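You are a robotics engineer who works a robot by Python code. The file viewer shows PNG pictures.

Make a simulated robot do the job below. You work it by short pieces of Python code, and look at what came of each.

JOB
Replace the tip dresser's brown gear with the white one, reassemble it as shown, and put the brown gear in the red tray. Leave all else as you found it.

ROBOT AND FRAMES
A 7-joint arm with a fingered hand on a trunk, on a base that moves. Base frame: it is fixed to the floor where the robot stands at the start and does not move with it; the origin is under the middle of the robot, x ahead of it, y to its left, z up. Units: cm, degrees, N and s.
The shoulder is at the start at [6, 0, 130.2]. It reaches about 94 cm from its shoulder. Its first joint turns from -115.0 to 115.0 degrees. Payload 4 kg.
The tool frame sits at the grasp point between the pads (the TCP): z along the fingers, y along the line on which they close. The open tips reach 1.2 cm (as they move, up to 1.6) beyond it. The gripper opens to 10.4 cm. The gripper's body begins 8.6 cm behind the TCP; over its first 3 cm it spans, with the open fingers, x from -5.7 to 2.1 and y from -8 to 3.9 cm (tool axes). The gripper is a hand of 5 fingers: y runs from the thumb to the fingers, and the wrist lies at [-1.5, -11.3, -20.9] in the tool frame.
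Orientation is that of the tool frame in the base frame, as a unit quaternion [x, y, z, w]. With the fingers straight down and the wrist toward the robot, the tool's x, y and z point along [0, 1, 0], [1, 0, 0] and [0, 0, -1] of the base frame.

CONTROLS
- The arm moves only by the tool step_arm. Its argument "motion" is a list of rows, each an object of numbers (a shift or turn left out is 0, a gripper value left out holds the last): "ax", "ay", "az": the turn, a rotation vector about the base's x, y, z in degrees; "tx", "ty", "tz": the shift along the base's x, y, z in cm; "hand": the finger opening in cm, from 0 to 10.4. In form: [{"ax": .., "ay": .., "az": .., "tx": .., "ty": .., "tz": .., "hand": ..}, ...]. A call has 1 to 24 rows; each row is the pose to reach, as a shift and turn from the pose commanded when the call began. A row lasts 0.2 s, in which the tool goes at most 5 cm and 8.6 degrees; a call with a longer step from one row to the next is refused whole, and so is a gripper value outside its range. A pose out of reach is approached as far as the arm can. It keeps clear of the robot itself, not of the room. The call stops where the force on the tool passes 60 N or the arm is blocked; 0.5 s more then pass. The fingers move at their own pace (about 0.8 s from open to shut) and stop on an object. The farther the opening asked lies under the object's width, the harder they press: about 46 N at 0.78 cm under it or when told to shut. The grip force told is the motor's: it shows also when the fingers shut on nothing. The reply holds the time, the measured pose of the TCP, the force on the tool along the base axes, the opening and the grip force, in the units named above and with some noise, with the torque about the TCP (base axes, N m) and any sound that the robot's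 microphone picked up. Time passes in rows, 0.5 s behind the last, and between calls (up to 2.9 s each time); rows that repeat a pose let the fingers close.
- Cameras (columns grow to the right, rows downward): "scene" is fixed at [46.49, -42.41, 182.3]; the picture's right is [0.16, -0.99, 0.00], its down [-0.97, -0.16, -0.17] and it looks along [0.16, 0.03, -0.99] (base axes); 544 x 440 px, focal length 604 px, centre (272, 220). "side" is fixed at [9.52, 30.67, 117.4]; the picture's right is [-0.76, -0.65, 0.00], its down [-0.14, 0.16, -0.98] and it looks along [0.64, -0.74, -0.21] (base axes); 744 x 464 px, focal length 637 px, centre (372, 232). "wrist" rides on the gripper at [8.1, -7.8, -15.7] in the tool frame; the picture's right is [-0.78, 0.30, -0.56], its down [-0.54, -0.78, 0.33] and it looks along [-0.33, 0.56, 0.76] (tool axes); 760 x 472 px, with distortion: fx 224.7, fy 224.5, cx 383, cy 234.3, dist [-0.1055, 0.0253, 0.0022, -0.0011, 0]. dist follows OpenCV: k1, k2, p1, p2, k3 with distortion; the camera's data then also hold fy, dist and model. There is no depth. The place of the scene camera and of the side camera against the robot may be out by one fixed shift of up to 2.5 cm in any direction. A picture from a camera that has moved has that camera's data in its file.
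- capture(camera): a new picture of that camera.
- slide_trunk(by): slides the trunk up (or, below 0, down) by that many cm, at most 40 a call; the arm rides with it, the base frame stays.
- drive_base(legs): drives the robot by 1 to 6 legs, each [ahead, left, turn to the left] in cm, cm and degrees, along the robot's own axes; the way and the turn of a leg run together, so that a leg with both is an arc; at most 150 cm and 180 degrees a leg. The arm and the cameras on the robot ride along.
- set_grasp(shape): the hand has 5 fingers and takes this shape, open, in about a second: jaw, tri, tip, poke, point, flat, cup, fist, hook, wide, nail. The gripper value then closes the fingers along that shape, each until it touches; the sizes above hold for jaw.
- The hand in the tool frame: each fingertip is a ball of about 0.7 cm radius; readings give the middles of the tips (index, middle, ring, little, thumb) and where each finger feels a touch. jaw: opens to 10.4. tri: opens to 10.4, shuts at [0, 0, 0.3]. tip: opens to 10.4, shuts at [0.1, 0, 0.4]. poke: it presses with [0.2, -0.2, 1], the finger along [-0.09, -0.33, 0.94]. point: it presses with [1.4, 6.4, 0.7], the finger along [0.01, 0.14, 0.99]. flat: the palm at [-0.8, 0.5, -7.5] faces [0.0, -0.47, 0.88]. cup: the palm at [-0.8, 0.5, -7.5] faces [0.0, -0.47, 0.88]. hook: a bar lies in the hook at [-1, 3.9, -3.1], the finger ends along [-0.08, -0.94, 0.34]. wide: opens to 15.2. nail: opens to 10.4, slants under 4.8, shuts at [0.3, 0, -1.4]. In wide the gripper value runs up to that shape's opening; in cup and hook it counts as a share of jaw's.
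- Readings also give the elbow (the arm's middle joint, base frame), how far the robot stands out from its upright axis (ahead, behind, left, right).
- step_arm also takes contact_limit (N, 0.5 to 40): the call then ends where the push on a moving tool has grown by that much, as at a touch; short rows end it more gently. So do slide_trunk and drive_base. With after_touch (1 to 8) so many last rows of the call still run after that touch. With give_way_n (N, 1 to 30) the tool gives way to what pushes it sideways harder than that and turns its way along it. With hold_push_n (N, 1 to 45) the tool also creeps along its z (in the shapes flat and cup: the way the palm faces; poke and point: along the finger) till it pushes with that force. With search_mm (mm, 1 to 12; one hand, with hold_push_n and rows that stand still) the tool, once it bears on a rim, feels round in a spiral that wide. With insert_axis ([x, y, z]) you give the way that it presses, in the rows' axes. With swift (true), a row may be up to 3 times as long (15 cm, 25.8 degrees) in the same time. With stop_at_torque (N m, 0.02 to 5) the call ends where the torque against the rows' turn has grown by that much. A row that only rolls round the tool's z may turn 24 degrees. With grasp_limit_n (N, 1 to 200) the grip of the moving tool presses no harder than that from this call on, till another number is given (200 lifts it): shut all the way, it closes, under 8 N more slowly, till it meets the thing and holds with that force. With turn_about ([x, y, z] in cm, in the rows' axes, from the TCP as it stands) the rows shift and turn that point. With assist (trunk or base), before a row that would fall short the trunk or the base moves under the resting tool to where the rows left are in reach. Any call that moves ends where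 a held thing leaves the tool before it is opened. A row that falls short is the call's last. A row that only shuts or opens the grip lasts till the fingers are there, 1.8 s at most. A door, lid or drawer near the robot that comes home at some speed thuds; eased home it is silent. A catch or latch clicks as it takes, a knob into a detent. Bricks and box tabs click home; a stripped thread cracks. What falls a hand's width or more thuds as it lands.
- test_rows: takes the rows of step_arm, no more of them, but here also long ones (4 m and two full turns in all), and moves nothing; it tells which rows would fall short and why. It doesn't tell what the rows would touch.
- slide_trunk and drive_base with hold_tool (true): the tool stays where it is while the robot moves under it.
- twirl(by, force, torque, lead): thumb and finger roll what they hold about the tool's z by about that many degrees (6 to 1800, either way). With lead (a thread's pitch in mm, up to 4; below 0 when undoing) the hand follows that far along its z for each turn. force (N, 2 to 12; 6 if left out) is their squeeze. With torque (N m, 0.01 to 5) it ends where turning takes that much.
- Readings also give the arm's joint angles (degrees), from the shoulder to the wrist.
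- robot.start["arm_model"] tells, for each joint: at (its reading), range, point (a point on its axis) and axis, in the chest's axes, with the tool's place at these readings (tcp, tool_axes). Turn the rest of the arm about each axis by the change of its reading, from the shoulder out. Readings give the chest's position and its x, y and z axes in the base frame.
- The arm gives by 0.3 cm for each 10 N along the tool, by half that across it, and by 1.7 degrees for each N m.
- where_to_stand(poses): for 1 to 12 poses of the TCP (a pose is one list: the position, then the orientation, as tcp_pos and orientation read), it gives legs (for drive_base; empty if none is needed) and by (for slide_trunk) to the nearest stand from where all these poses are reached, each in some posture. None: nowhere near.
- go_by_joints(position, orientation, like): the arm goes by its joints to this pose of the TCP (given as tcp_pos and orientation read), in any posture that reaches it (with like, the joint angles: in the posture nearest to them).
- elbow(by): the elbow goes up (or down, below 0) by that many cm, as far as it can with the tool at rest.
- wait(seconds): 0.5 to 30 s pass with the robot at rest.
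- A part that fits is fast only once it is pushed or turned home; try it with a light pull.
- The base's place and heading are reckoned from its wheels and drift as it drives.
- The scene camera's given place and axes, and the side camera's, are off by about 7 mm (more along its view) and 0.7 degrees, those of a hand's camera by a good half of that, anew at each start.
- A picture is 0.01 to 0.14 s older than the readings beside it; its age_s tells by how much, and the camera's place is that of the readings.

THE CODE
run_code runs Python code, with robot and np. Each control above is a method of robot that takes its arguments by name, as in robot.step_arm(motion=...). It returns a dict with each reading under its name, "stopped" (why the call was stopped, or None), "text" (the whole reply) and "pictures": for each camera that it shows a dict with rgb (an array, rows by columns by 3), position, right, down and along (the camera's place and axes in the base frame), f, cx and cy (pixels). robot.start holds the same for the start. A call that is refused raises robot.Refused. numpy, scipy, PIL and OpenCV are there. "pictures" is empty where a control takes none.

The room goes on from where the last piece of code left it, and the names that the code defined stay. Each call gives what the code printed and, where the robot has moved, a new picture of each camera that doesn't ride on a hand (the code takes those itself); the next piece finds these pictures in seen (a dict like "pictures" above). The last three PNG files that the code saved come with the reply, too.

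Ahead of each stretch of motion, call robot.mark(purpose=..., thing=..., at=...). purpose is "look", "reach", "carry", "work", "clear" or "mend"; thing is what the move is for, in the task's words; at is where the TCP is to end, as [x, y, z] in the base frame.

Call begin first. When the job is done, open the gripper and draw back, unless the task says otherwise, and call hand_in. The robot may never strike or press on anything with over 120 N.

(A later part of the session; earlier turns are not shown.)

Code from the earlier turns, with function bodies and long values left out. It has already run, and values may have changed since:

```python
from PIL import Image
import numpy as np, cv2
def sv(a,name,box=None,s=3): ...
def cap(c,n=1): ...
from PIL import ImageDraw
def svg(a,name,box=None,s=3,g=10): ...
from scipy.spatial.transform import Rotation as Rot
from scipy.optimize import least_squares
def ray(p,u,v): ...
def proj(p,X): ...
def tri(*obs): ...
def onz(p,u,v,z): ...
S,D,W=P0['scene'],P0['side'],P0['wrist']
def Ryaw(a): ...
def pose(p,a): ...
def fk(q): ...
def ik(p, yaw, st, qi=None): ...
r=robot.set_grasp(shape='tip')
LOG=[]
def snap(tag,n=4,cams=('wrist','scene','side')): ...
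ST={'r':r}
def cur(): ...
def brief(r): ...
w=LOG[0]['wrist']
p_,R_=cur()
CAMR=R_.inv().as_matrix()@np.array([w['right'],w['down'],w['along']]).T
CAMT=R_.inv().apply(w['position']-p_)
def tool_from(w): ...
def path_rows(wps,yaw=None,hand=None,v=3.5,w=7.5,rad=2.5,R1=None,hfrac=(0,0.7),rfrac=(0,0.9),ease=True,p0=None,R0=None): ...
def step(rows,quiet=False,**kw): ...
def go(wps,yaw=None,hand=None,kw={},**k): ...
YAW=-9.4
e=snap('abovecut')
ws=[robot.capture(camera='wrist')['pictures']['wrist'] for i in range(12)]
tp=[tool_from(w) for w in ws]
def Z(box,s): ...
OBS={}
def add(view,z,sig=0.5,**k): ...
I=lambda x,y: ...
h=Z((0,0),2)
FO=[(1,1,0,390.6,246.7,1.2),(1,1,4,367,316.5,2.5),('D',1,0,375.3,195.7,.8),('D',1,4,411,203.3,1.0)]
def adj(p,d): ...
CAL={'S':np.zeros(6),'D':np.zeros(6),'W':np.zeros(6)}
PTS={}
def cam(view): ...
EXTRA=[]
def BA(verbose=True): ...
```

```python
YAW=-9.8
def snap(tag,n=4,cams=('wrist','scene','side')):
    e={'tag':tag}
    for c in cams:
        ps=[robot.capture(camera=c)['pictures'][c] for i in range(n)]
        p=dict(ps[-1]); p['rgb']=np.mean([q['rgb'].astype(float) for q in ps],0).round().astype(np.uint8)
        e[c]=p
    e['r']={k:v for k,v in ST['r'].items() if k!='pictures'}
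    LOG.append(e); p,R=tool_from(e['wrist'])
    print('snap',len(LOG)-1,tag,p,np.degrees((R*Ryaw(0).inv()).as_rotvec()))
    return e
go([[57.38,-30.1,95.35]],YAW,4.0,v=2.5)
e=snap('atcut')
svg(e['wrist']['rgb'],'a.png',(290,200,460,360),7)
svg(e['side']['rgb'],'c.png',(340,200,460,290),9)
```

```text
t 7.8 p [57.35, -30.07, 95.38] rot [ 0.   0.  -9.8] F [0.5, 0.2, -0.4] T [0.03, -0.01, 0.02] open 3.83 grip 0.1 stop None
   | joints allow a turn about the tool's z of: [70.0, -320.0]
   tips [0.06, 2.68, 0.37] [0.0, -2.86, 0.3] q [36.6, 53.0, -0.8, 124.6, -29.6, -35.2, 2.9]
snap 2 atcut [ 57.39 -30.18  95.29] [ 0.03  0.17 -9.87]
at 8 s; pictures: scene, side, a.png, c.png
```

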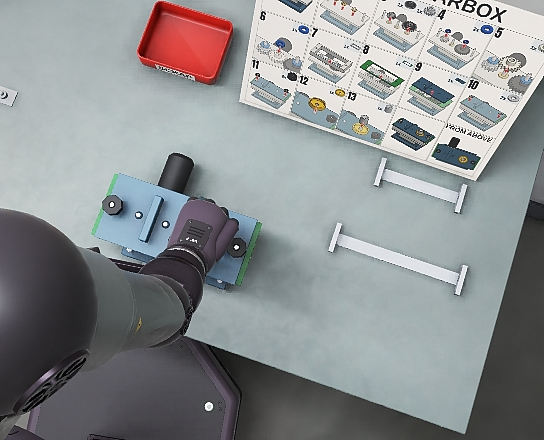

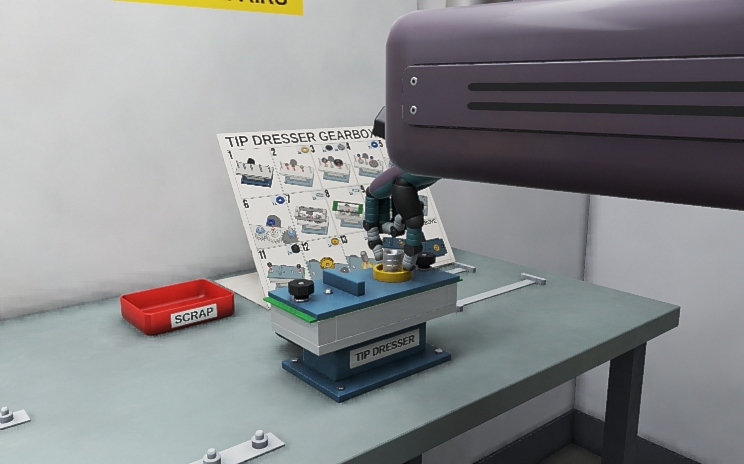

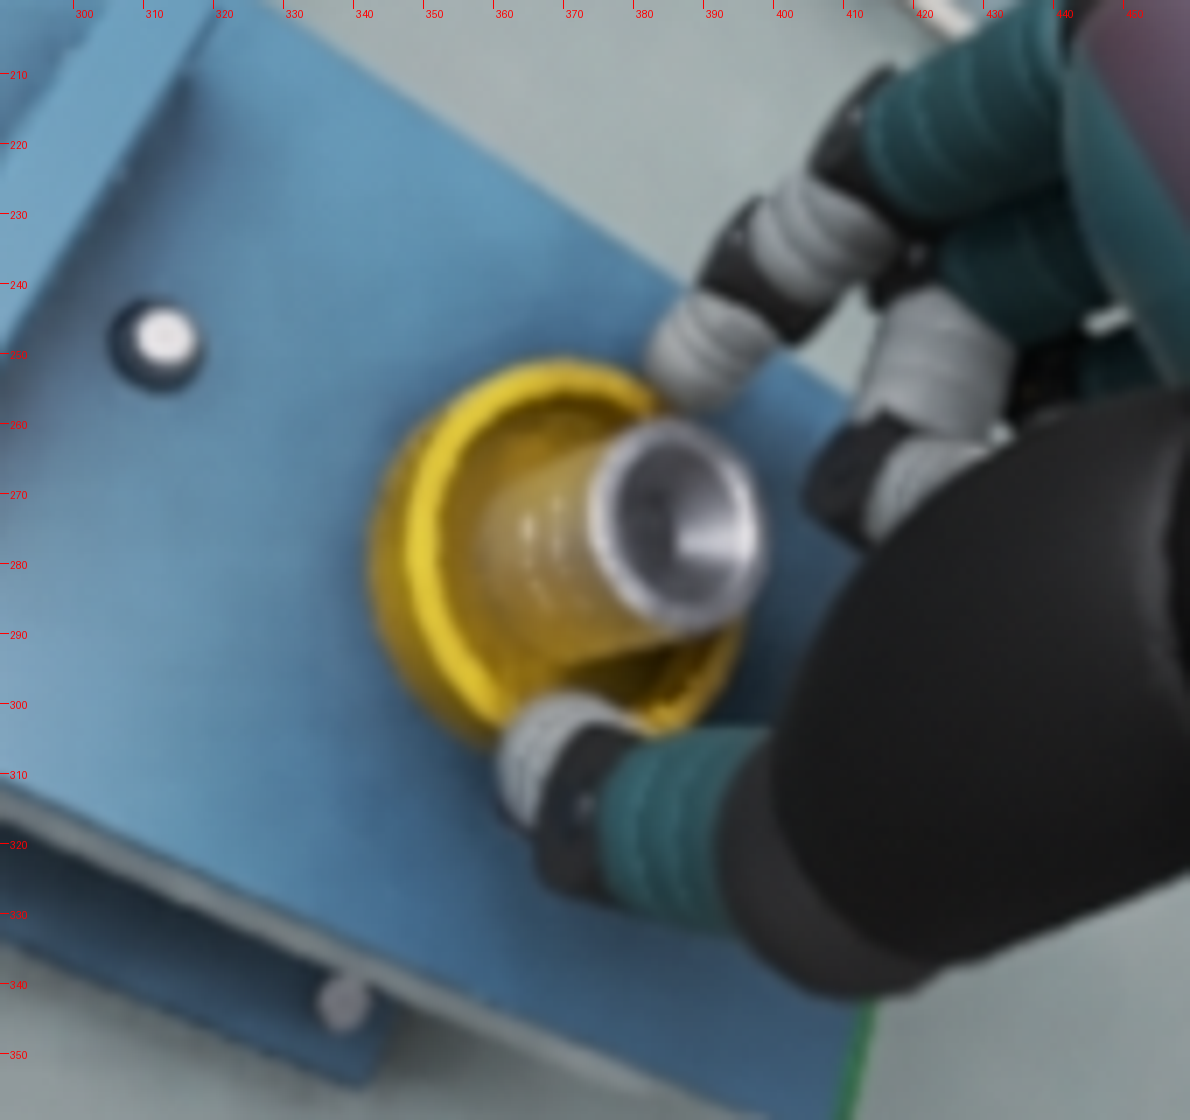

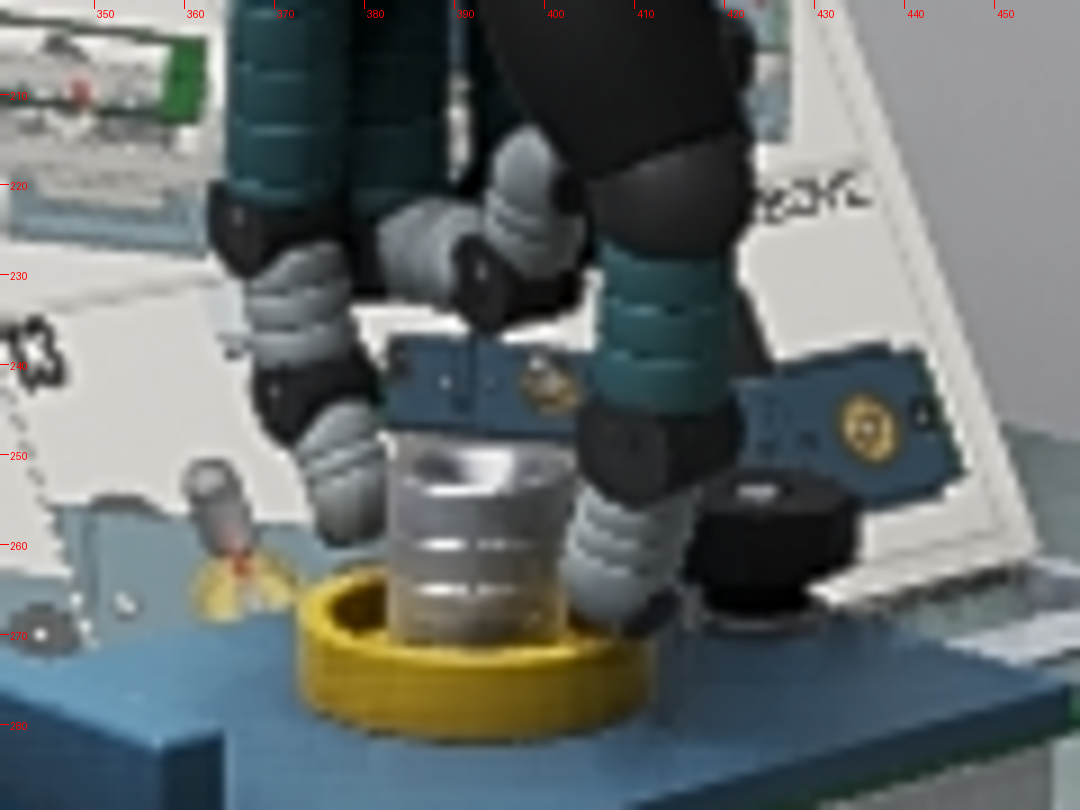

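```python
def recam():
    global CAMT,CAMR
    Ts=[];Rs=[]
    for w,r in [(robot.start['pictures'].get('wrist',W),robot.start)]+[(e['wrist'],e['r']) for e in LOG if 'wrist' in e]:
        R=Rot.from_quat(r['orientation']);Ts.append(R.inv().apply(w['position']-np.array(r['tcp_pos'])));Rs.append((R.inv()*Rot.from_matrix(np.array([w['right'],w['down'],w['along']]).T)).as_quat())
    CAMT=np.mean(Ts,0);CAMR=Rot.from_quat(Rs).mean().as_matrix();print('CAMT',CAMT,np.std(Ts,0))
recam()
z=Z((290,200),7)
add(2,z,s2=(165,337),cut=(678,526),bFR=(345,1002))
print(proj(cam(2),PTS['s2']),z(165,337),proj(cam(2),PTS['cut']),z(678,526))
FO+= [(2,2,0,*z(703,357),1.2),('D',2,0,*Z((340,200),9)(352,500),.8),('D',2,4,*Z((340,200),9)(618,578),1)]
def overlay(view,name,box,s,pts=None,circ=(),img=None,g=10,c=None):
    c=c or cam(view); svg(c['rgb'] if img is None else img,name,box,s,g); im=Image.open(name); d=ImageDraw.Draw(im)
    f=lambda uv:((uv[...,0]-int(box[0])+.5)*s,(uv[...,1]-int(box[1])+.5)*s)
    for n,X in (pts or {}).items():
        x,y=f(proj(c,X)); d.ellipse([x-2,y-2,x+2,y+2],fill=(255,0,255)); d.text((x+4,y),n,fill=(255,0,255))
    for X,r in circ:
        t=np.linspace(0,2*np.pi,48);x,y=f(proj(c,np.array(X)+r*np.c_[np.cos(t),np.sin(t),0*t]))
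        for a,b in zip(x,y): d.ellipse([a-1,b-1,a+1,b+1],fill=(255,0,0))
    im.save(name)
overlay(2,'a.png',(130,130,430,370),5,PTS)
```

```text
CAMT [  8.04  -7.92 -15.79] [0.04 0.04 0.03]
[312.43 248.49] (313.07142857142856, 247.64285714285714) [385.87 274.87] (386.3571428571429, 274.6428571428571)
at 8 s; pictures: a.png
```

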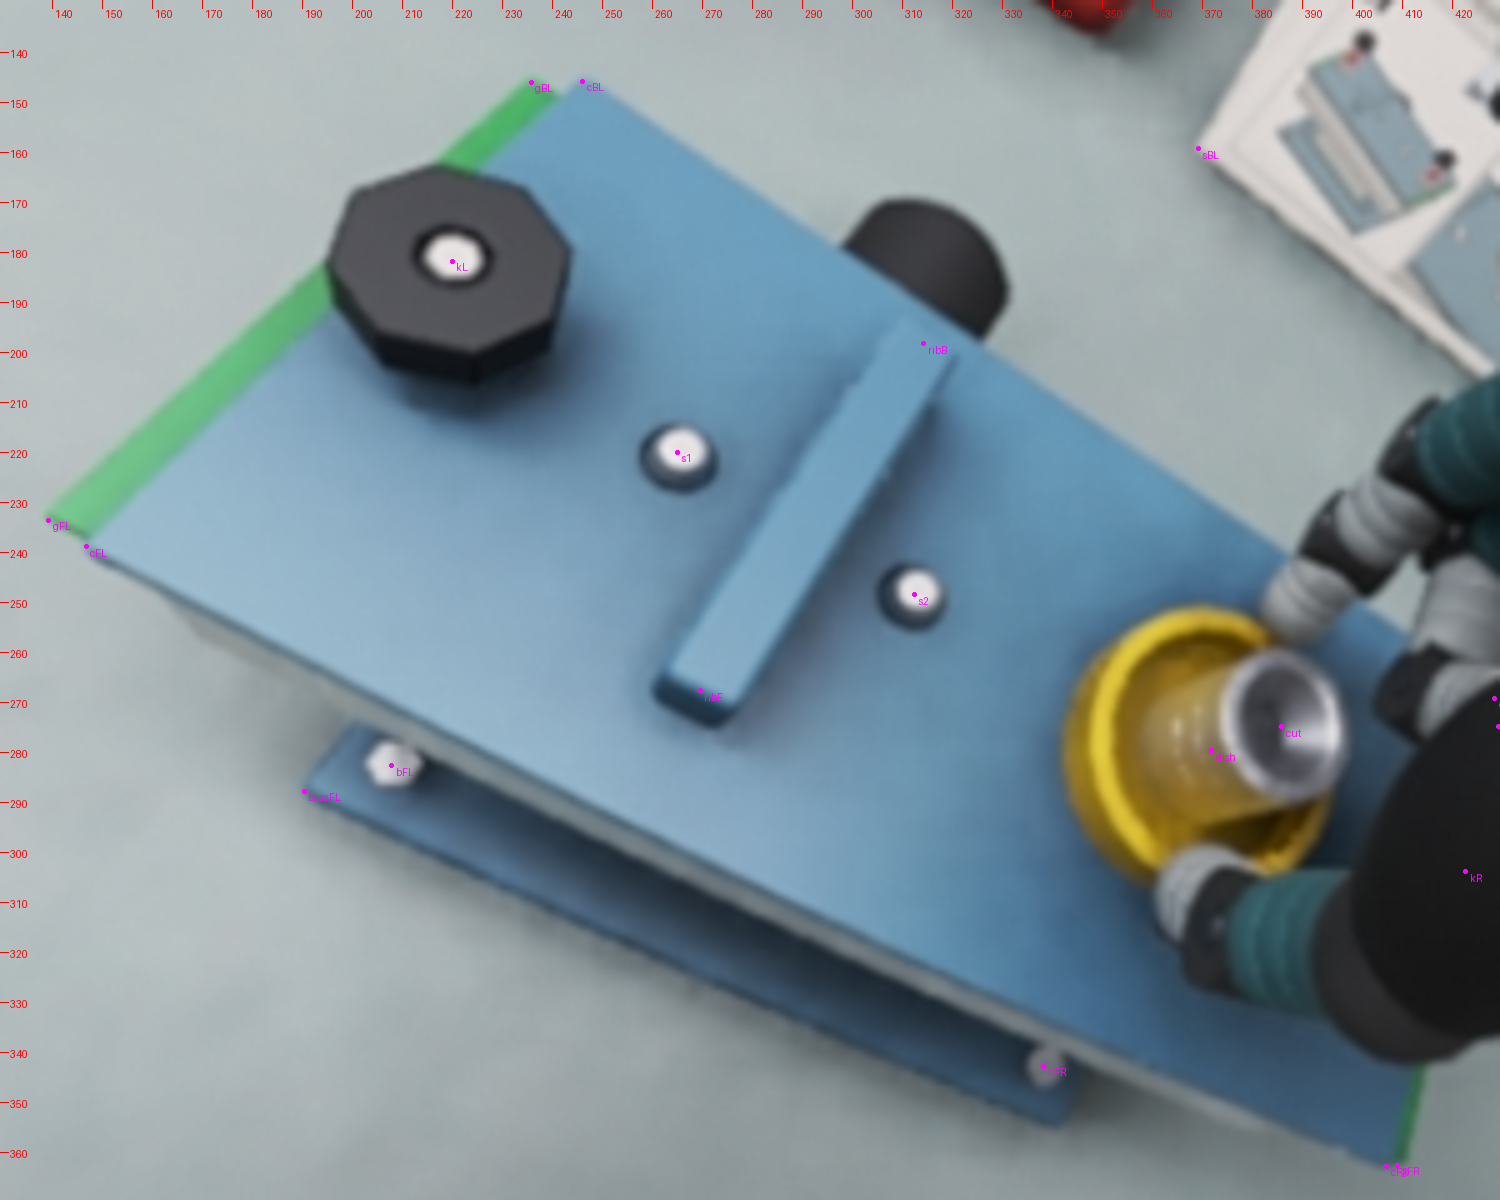

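```python
add(2,Z((130,130),5),kL=(454,257),s1=(681,448),cBL=(583,77),gBL=(533,77),gFL=(44,517),cFL=(86,545),bFL=(392,763),ribF=(703,688),ribB=(931,337),baseFL=(302,789),sBL=(1196,146))
BA(False); print({k:PTS[k] for k in ['cut','dish','kL','kR','s1','s2','cFL']},CAL['W'])
r=step([{'hand':0}],grasp_limit_n=12)
print(r['fingertips'])
```

```text
{'cut': array([ 57.37, -30.08,  95.99]), 'dish': array([ 57.33, -30.03,  93.9 ]), 'kL': array([ 59.72, -16.58,  94.72]), 'kR': array([ 56.48, -35.44,  94.71]), 's1': array([ 59.1 , -20.22,  93.13]), 's2': array([ 58.33, -24.42,  93.18]), 'cFL': array([ 54.99, -14.37,  92.7 ])} [-0.16 -0.23  0.55 -0.48 -0.09 -0.08]
t 9.5 p [57.39, -30.02, 95.36] rot [ 0.  -0.2 -9.8] F [1.2, 0.9, 0.3] T [0.0, -0.04, 0.0] open 1.93 grip 5.8 stop None
   | mean force: [0.46, 0.34, 0.04]
   | touch: [[-0.18, 1.3, 0.36], -, -, -, [-0.08, -1.2, 0.27]]
   | joints allow a turn about the tool's z of: [70.0, -320.0]
   tips [0.03, 1.76, 0.43] [0.0, -1.79, 0.34] q [36.5, 53.1, -0.8, 124.6, -29.5, -35.4, 2.9]
[[0.03, 1.76, 0.43], [-0.84, -0.3, -5.29], [-2.49, -0.65, -6.13], [-3.56, -0.76, -6.82], [0.0, -1.79, 0.34]]
at 9 s; pictures: scene, side
```

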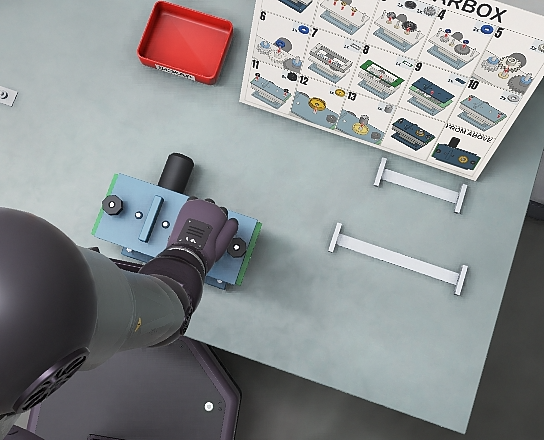

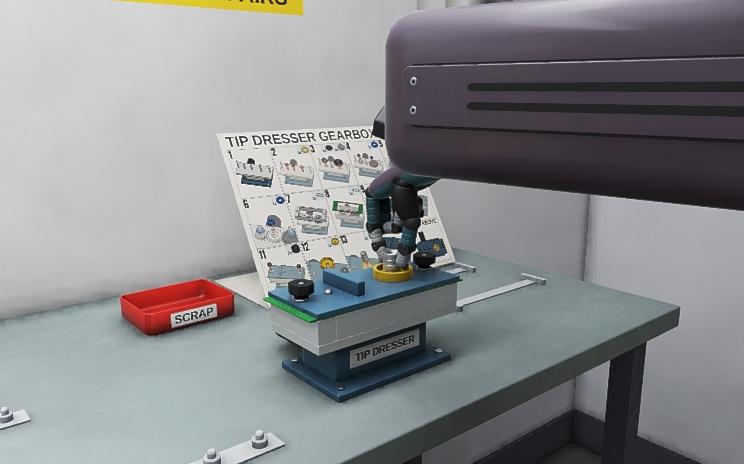

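```python
e=snap('cutgrip',cams=('wrist',))
GR={'cutter':dict(p=cur()[0].copy())}
robot.mark(purpose='carry',thing='cutter to a parking peg',at=[57,10,86])
p,_=cur()
go([p+[0,0,4.5]],YAW,v=1.0,kw=dict(contact_limit=10))
e=snap('cutlift')
svg(e['wrist']['rgb'],'a.png',(290,200,460,360),7)
svg(e['side']['rgb'],'c.png',(340,200,460,290),9)
```

```text
snap 3 cutgrip [ 57.43 -30.11  95.34] [-0.01 -0.01 -9.81]
t 11.2 p [57.32, -30.17, 97.38] rot [ 0.2  0.  -9.8] F [0.3, 0.0, 0.0] T [0.01, -0.02, 0.0] open 0.21 grip 0.1 stop stopped in row 4: the held thing left the tool; the commanded pose is now the measured one
   | joints allow a turn about the tool's z of: [60.0, -320.0]
   | stopped in row 4: the held thing left the tool; the commanded pose is now the measured one
   tips [0.05, 0.97, 0.37] [0.01, -0.96, 0.28] q [37.3, 48.7, 0.0, 126.2, -31.2, -32.6, 4.4]
snap 4 cutlift [ 57.56 -30.16  97.36] [ 0.09  0.07 -9.84]
at 11 s; pictures: scene, side, a.png, c.png
```

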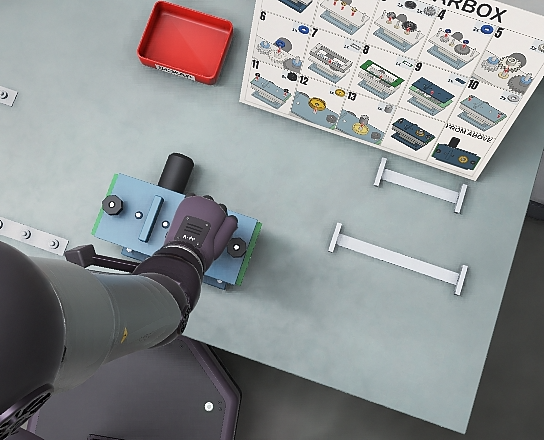

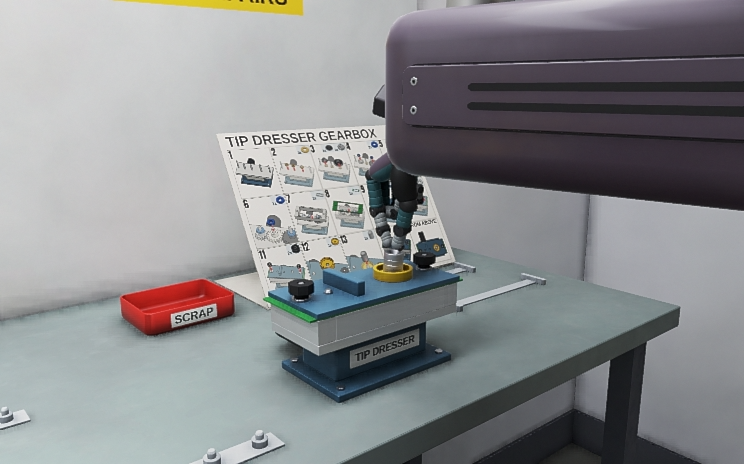

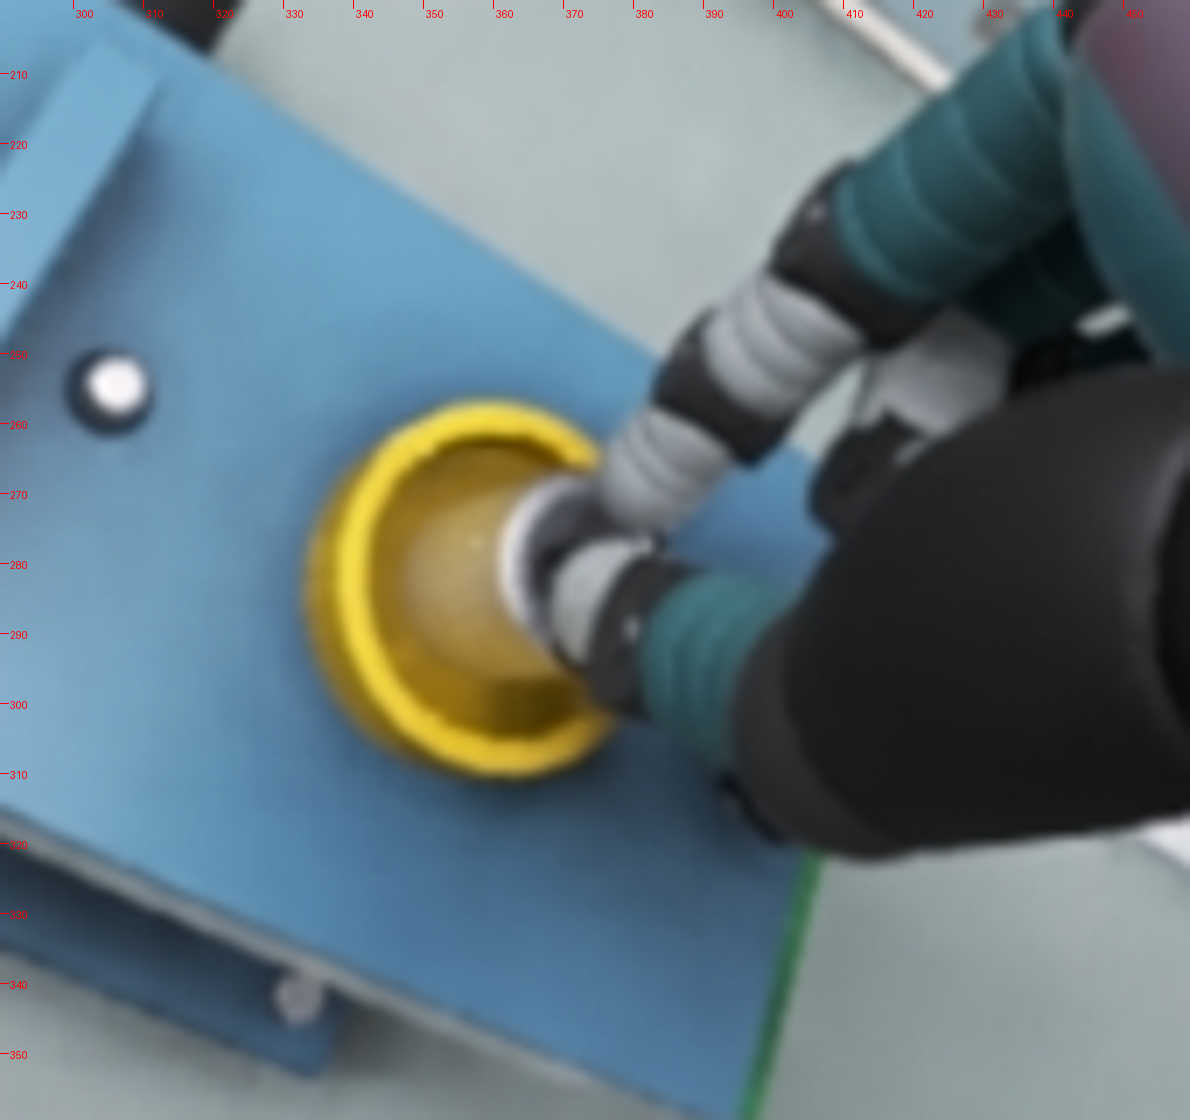

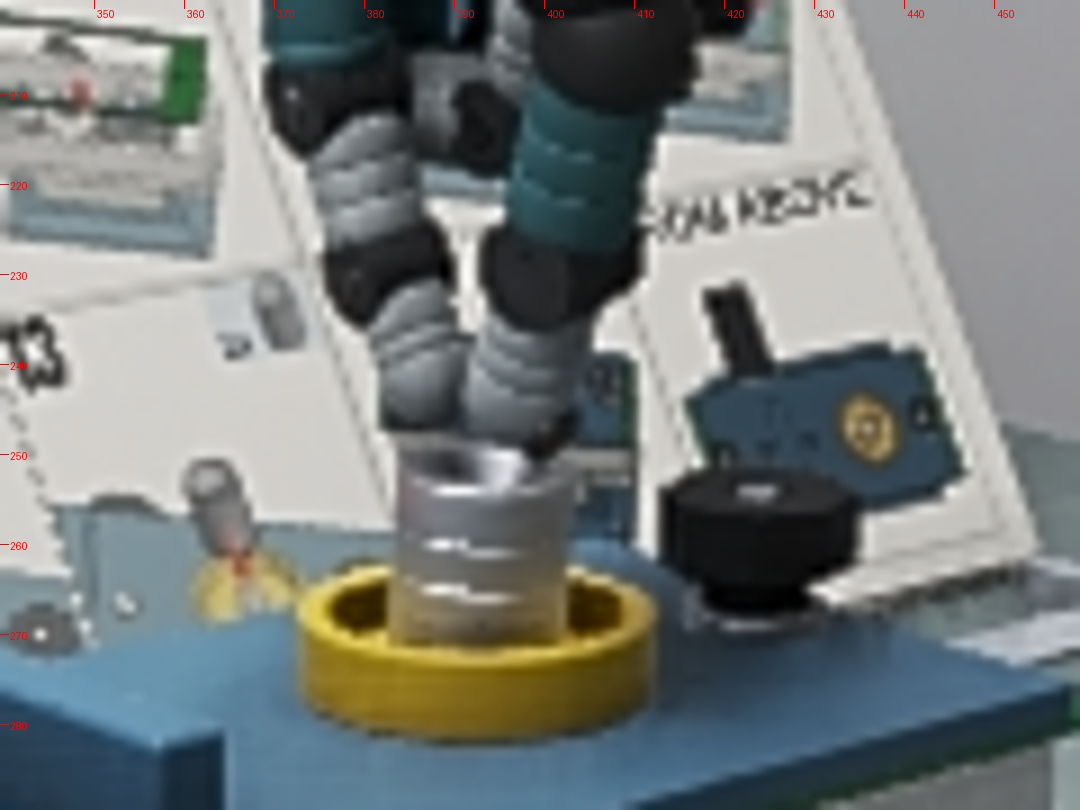

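```python
robot.mark(purpose='mend',thing='cutter, firmer grip',at=[57.37,-30.08,95.3])
p,R=cur()
d=np.array([57.37,-30.08,95.3])-p
rows=[dict(hand=2.0),dict(hand=3.4),dict(hand=3.6,tx=d[0]*.5,ty=d[1]*.5,tz=d[2]*.4),dict(hand=3.6,tx=d[0],ty=d[1],tz=d[2]*.85),dict(hand=3.6,tx=d[0],ty=d[1],tz=d[2])]
rows+=[dict(hand=0,tx=d[0],ty=d[1],tz=d[2])]*3
r=step(rows,grasp_limit_n=40)
robot.mark(purpose='work',thing='pull the cutter off its shaft',at=[57.37,-30.08,99.5])
r=step([dict(tz=.15),dict(tz=.3),dict(tz=.45),dict(tz=.45),dict(tz=.45)],contact_limit=25)
e=snap('cutpull')
svg(e['wrist']['rgb'],'a.png',(290,200,460,360),7)
svg(e['side']['rgb'],'c.png',(340,200,460,290),9)
```

```text
t 15.4 p [57.42, -30.05, 95.26] rot [ 0.1  0.1 -9.8] F [-2.0, 3.3, 0.6] T [0.01, 0.0, 0.03] open 1.9 grip 39.6 stop None
   | mean force: [0.51, 1.7, -0.07]
   | touch: [[-0.04, 1.36, 0.21], -, -, -, [-0.03, -1.07, 0.15]]
   | joints allow a turn about the tool's z of: [70.0, -320.0]
   tips [0.14, 1.64, 0.34] [0.07, -1.5, 0.22] q [36.4, 53.1, -0.8, 124.6, -29.5, -35.1, 3.0]
t 17.1 p [57.91, -29.68, 96.16] rot [ 0.3 -0.3 -9.7] F [7.3, 7.8, 6.3] T [0.02, -0.01, 0.01] open 1.12 grip 24.4 stop None
   | mean force: [6.91, 7.92, 0.87]
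   | touch: [-, -, -, -, [0.29, 0.0, 0.19]]
   | joints allow a turn about the tool's z of: [70.0, -320.0]
   tips [0.04, 1.79, 0.33] [0.9, 0.57, -0.19] q [36.4, 51.6, -0.3, 125.1, -29.7, -34.7, 3.4]
snap 5 cutpull [ 57.71 -29.76  96.2 ] [ 0.04 -0.27 -9.63]
at 17 s; pictures: scene, side, a.png, c.png
```

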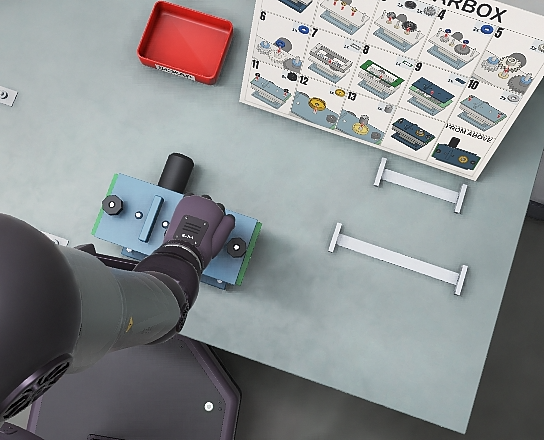

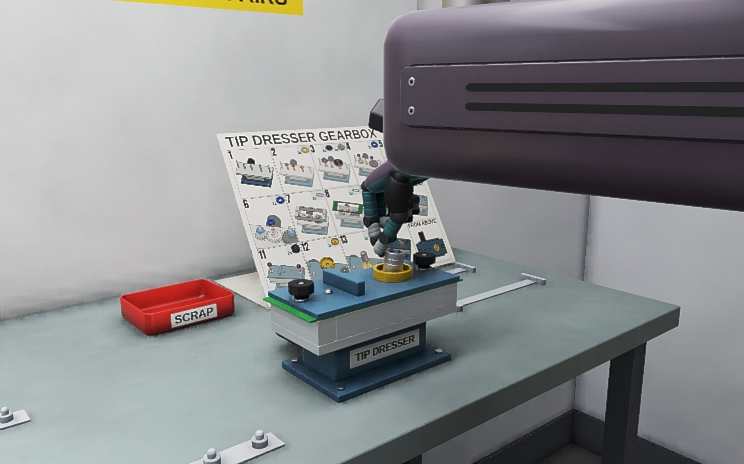

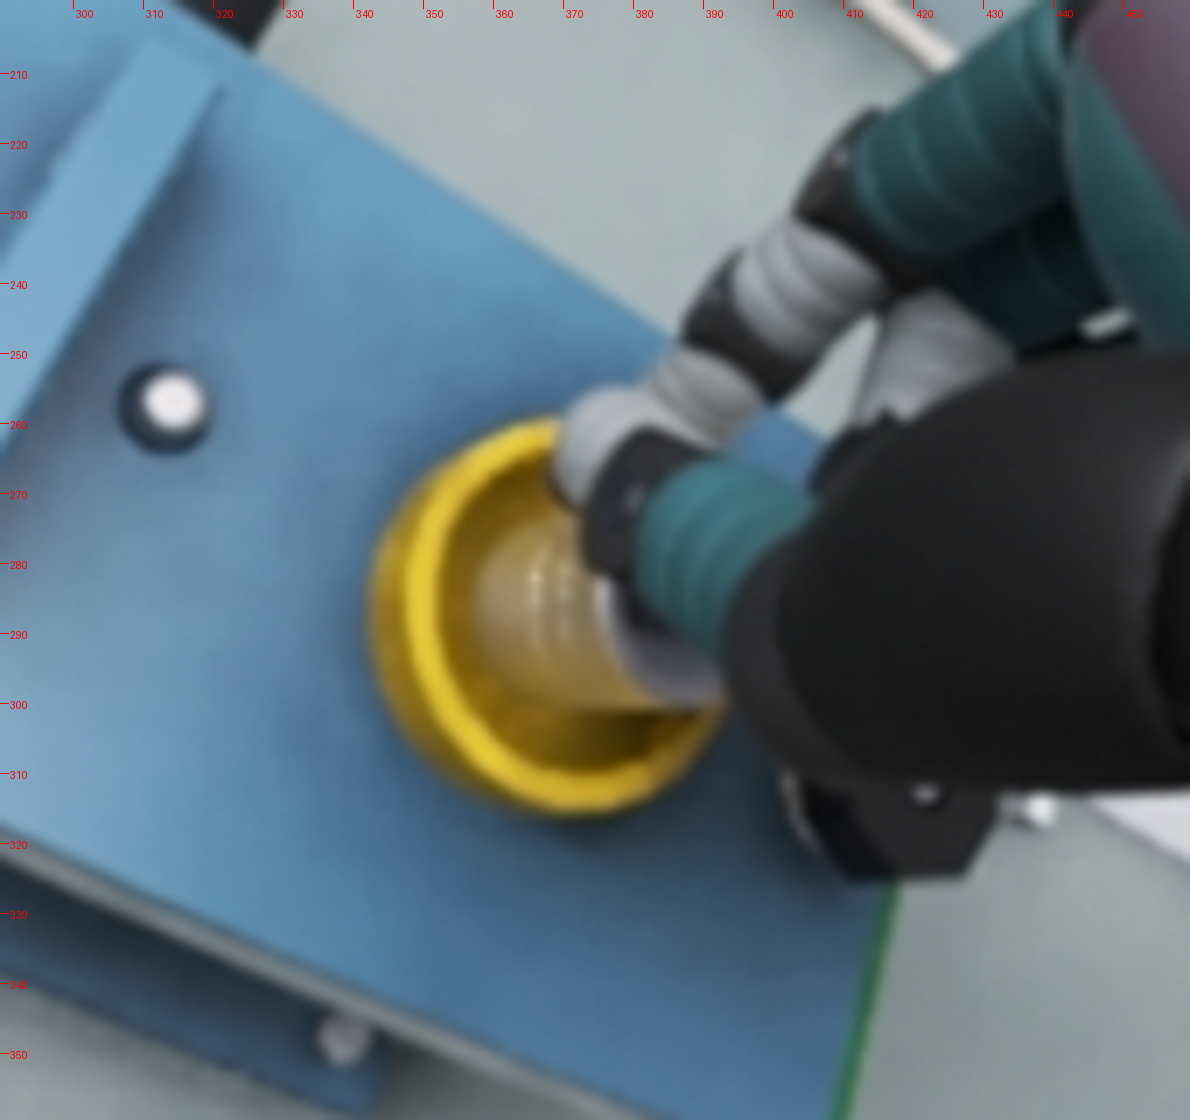

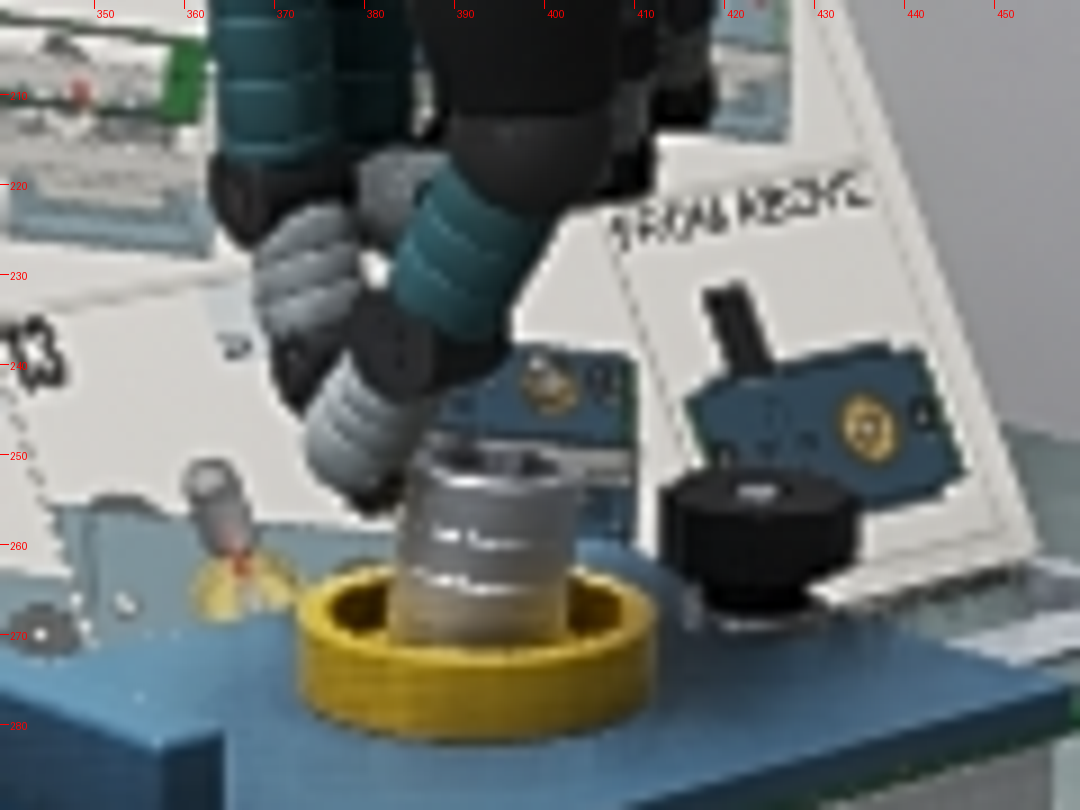

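```python
robot.mark(purpose='mend',thing='cutter, three-finger grip',at=[57.4,-30.1,97.6])
r=step([dict(tz=.6,tx=.1,ty=.1),dict(tz=1.3,tx=.1,ty=.1),dict(tz=1.9,hand=2.0)],grasp_limit_n=10)
r=robot.set_grasp(shape='tri'); ST['r']=r; ST['hand']=10.4; brief(r); print(r['fingertips'])
e=snap('tri',n=8)
svg(e['wrist']['rgb'],'a.png',(290,200,460,360),7)
im=np.concatenate([D['rgb'][240:290,365:420],LOG[4]['side']['rgb'][240:290,365:420],e['side']['rgb'][240:290,365:420]],1)
svg(im,'c.png',None,9,0)
```

```text
t 18.1 p [58.33, -30.0, 96.0] rot [ 0.2 -0.6 -9.7] F [7.1, 2.2, 0.3] T [0.0, 0.01, -0.02] open 0.79 grip 21.4 stop stopped in row 2: the held thing left the tool; the commanded pose is now the measured one
   | touch: [[0.38, 0.56, -0.23], -, -, -, -]
   | joints allow a turn about the tool's z of: [70.0, -320.0]
   | stopped in row 2: the held thing left the tool; the commanded pose is now the measured one
   tips [0.26, 0.54, 0.05] [1.2, 1.41, -0.65] q [36.3, 51.9, -0.2, 124.4, -29.7, -34.6, 3.5]
t 19.1 p [58.02, -30.08, 95.97] rot [ 0.1 -0.4 -9.7] F [0.5, 0.5, 0.0] T [0.02, -0.01, 0.0] open 9.33 grip 0.0 stop None
   tips [0.65, 5.57, 0.43] [0.17, -5.26, 0.39] q [36.4, 52.0, -0.3, 124.5, -29.7, -34.4, 3.5]
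[[0.65, 5.57, 0.43], [-1.07, 4.92, 0.46], [-2.37, -0.62, -5.91], [-3.58, -0.78, -6.48], [0.17, -5.26, 0.39]]
snap 6 tri [ 58.16 -30.    95.86] [ 0.14 -0.34 -9.54]
at 20 s; pictures: scene, side, a.png, c.png
```

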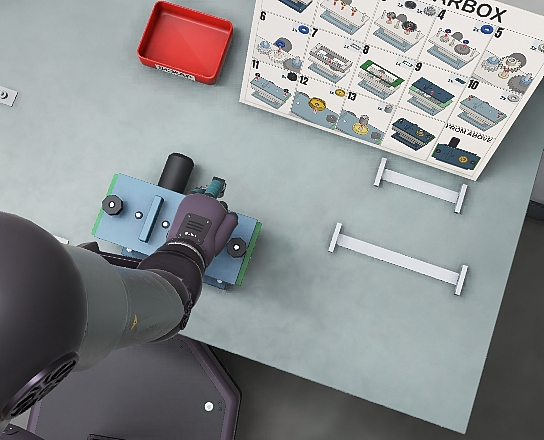

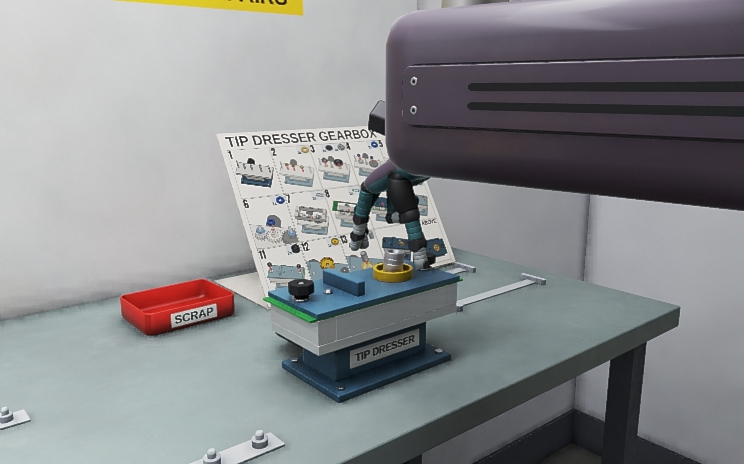

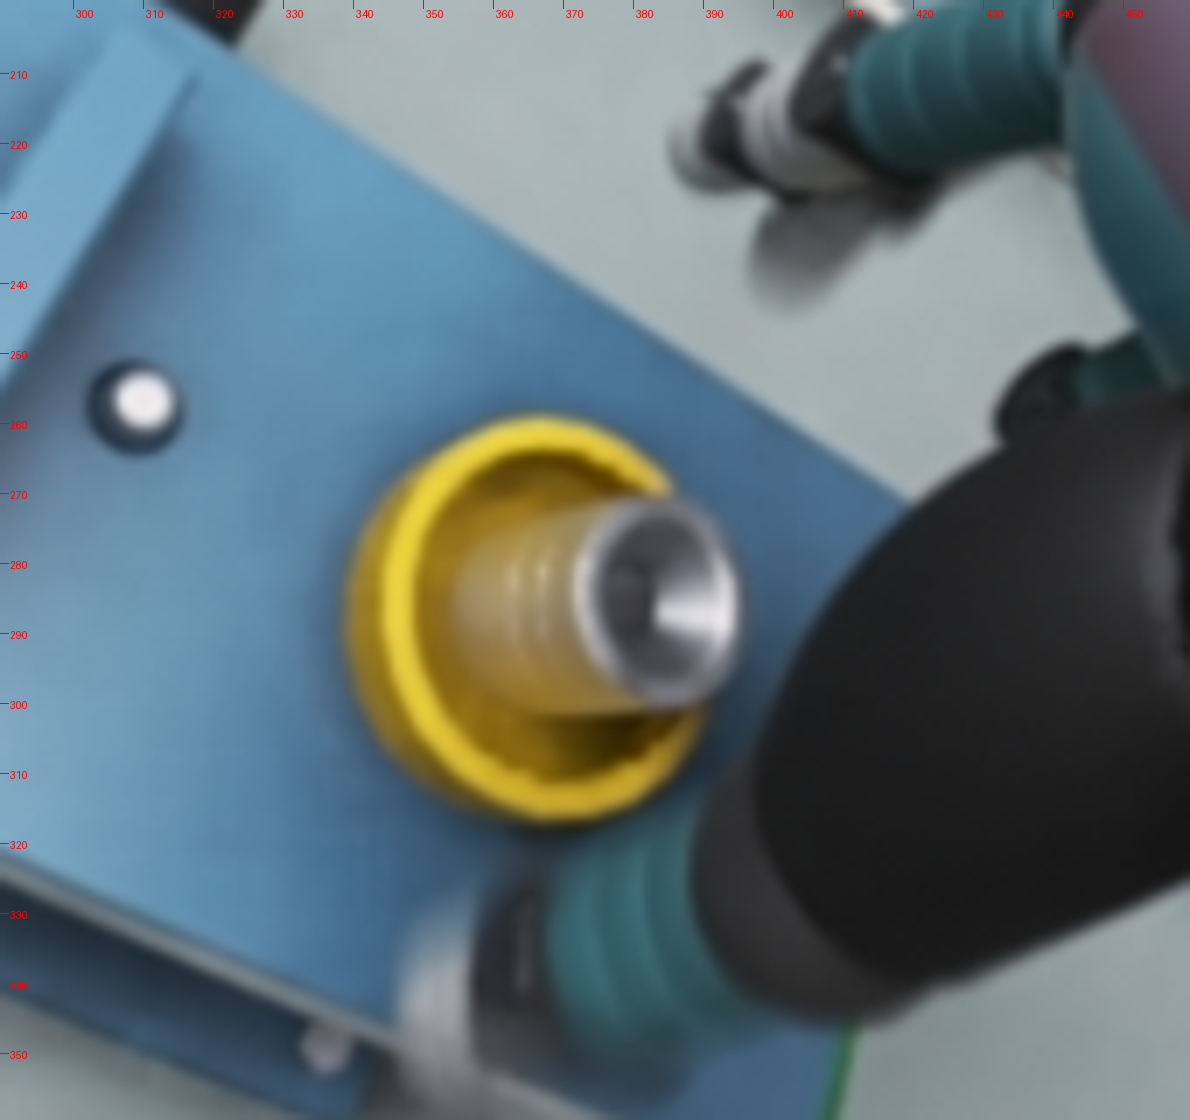

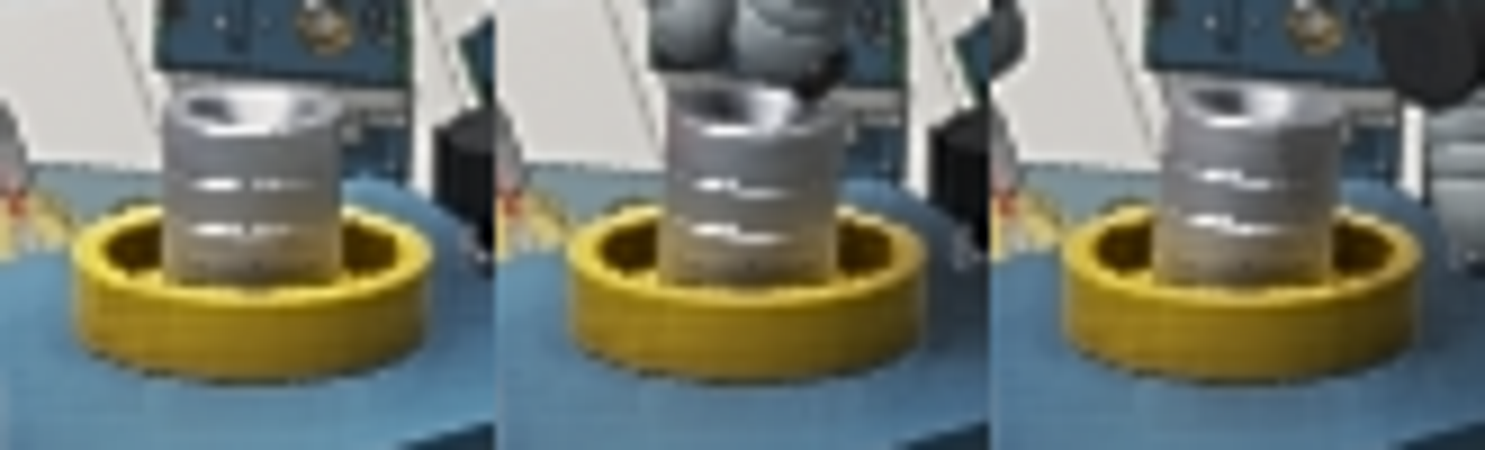

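```python
XH=Ryaw(YAW).apply([1,0,0]);YH=Ryaw(YAW).apply([0,1,0])
def here():
    # best estimate of the TCP: mean of the reading and of the wrist camera's pose
    w=robot.capture(camera='wrist')['pictures']['wrist'];p,R=tool_from(w);p2,R2=cur()
    return (p+p2)/2,Rot.from_quat([R.as_quat(),R2.as_quat()]).mean()
def go(wps,yaw=None,hand=None,kw={},extra=[],**k):
    p0,R0=here()
    rows=path_rows(wps,yaw,hand,p0=p0,R0=R0,**k)
    for x in extra: rows.append({**rows[-1],**x})
    assert len(rows)<=24,len(rows)
    return step(rows,**kw)
robot.mark(purpose='mend',thing='cutter, three-finger grip',at=[57.24,-29.85,95.35])
go([[57.24,-29.85,95.35]],YAW,4.0,v=0.4,hfrac=(0,1),extra=[{},{'hand':0},{},{}],kw=dict(grasp_limit_n=20))
print(ST['r']['fingertips'])
e=snap('trigrip')
svg(e['wrist']['rgb'],'a.png',(290,200,460,360),7)
svg(e['side']['rgb'],'c.png',(340,200,460,290),9)
```

```text
t 23.5 p [57.23, -29.79, 95.29] rot [ 0.2 -0.3 -9.6] F [0.7, 1.7, -0.3] T [-0.02, 0.04, 0.02] open 1.83 grip 13.9 stop None
   | mean force: [0.2, 0.56, 0.08]
   | touch: [[0.51, 0.89, 0.28], [-0.88, 1.37, 0.32], -, -, [-0.03, -0.87, 0.17]]
   | joints allow a turn about the tool's z of: [70.0, -320.0]
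   tips [0.79, 1.14, 0.26] [0.1, -1.46, 0.2] q [36.3, 53.1, -0.9, 125.2, -29.3, -36.3, 2.5]
[[0.79, 1.14, 0.26], [-0.87, 1.86, 0.28], [-2.53, -0.79, -6.18], [-3.58, -0.75, -6.74], [0.1, -1.46, 0.2]]
snap 7 trigrip [ 57.37 -29.77  95.36] [ 0.02 -0.37 -9.53]
at 23 s; pictures: scene, side, a.png, c.png
```

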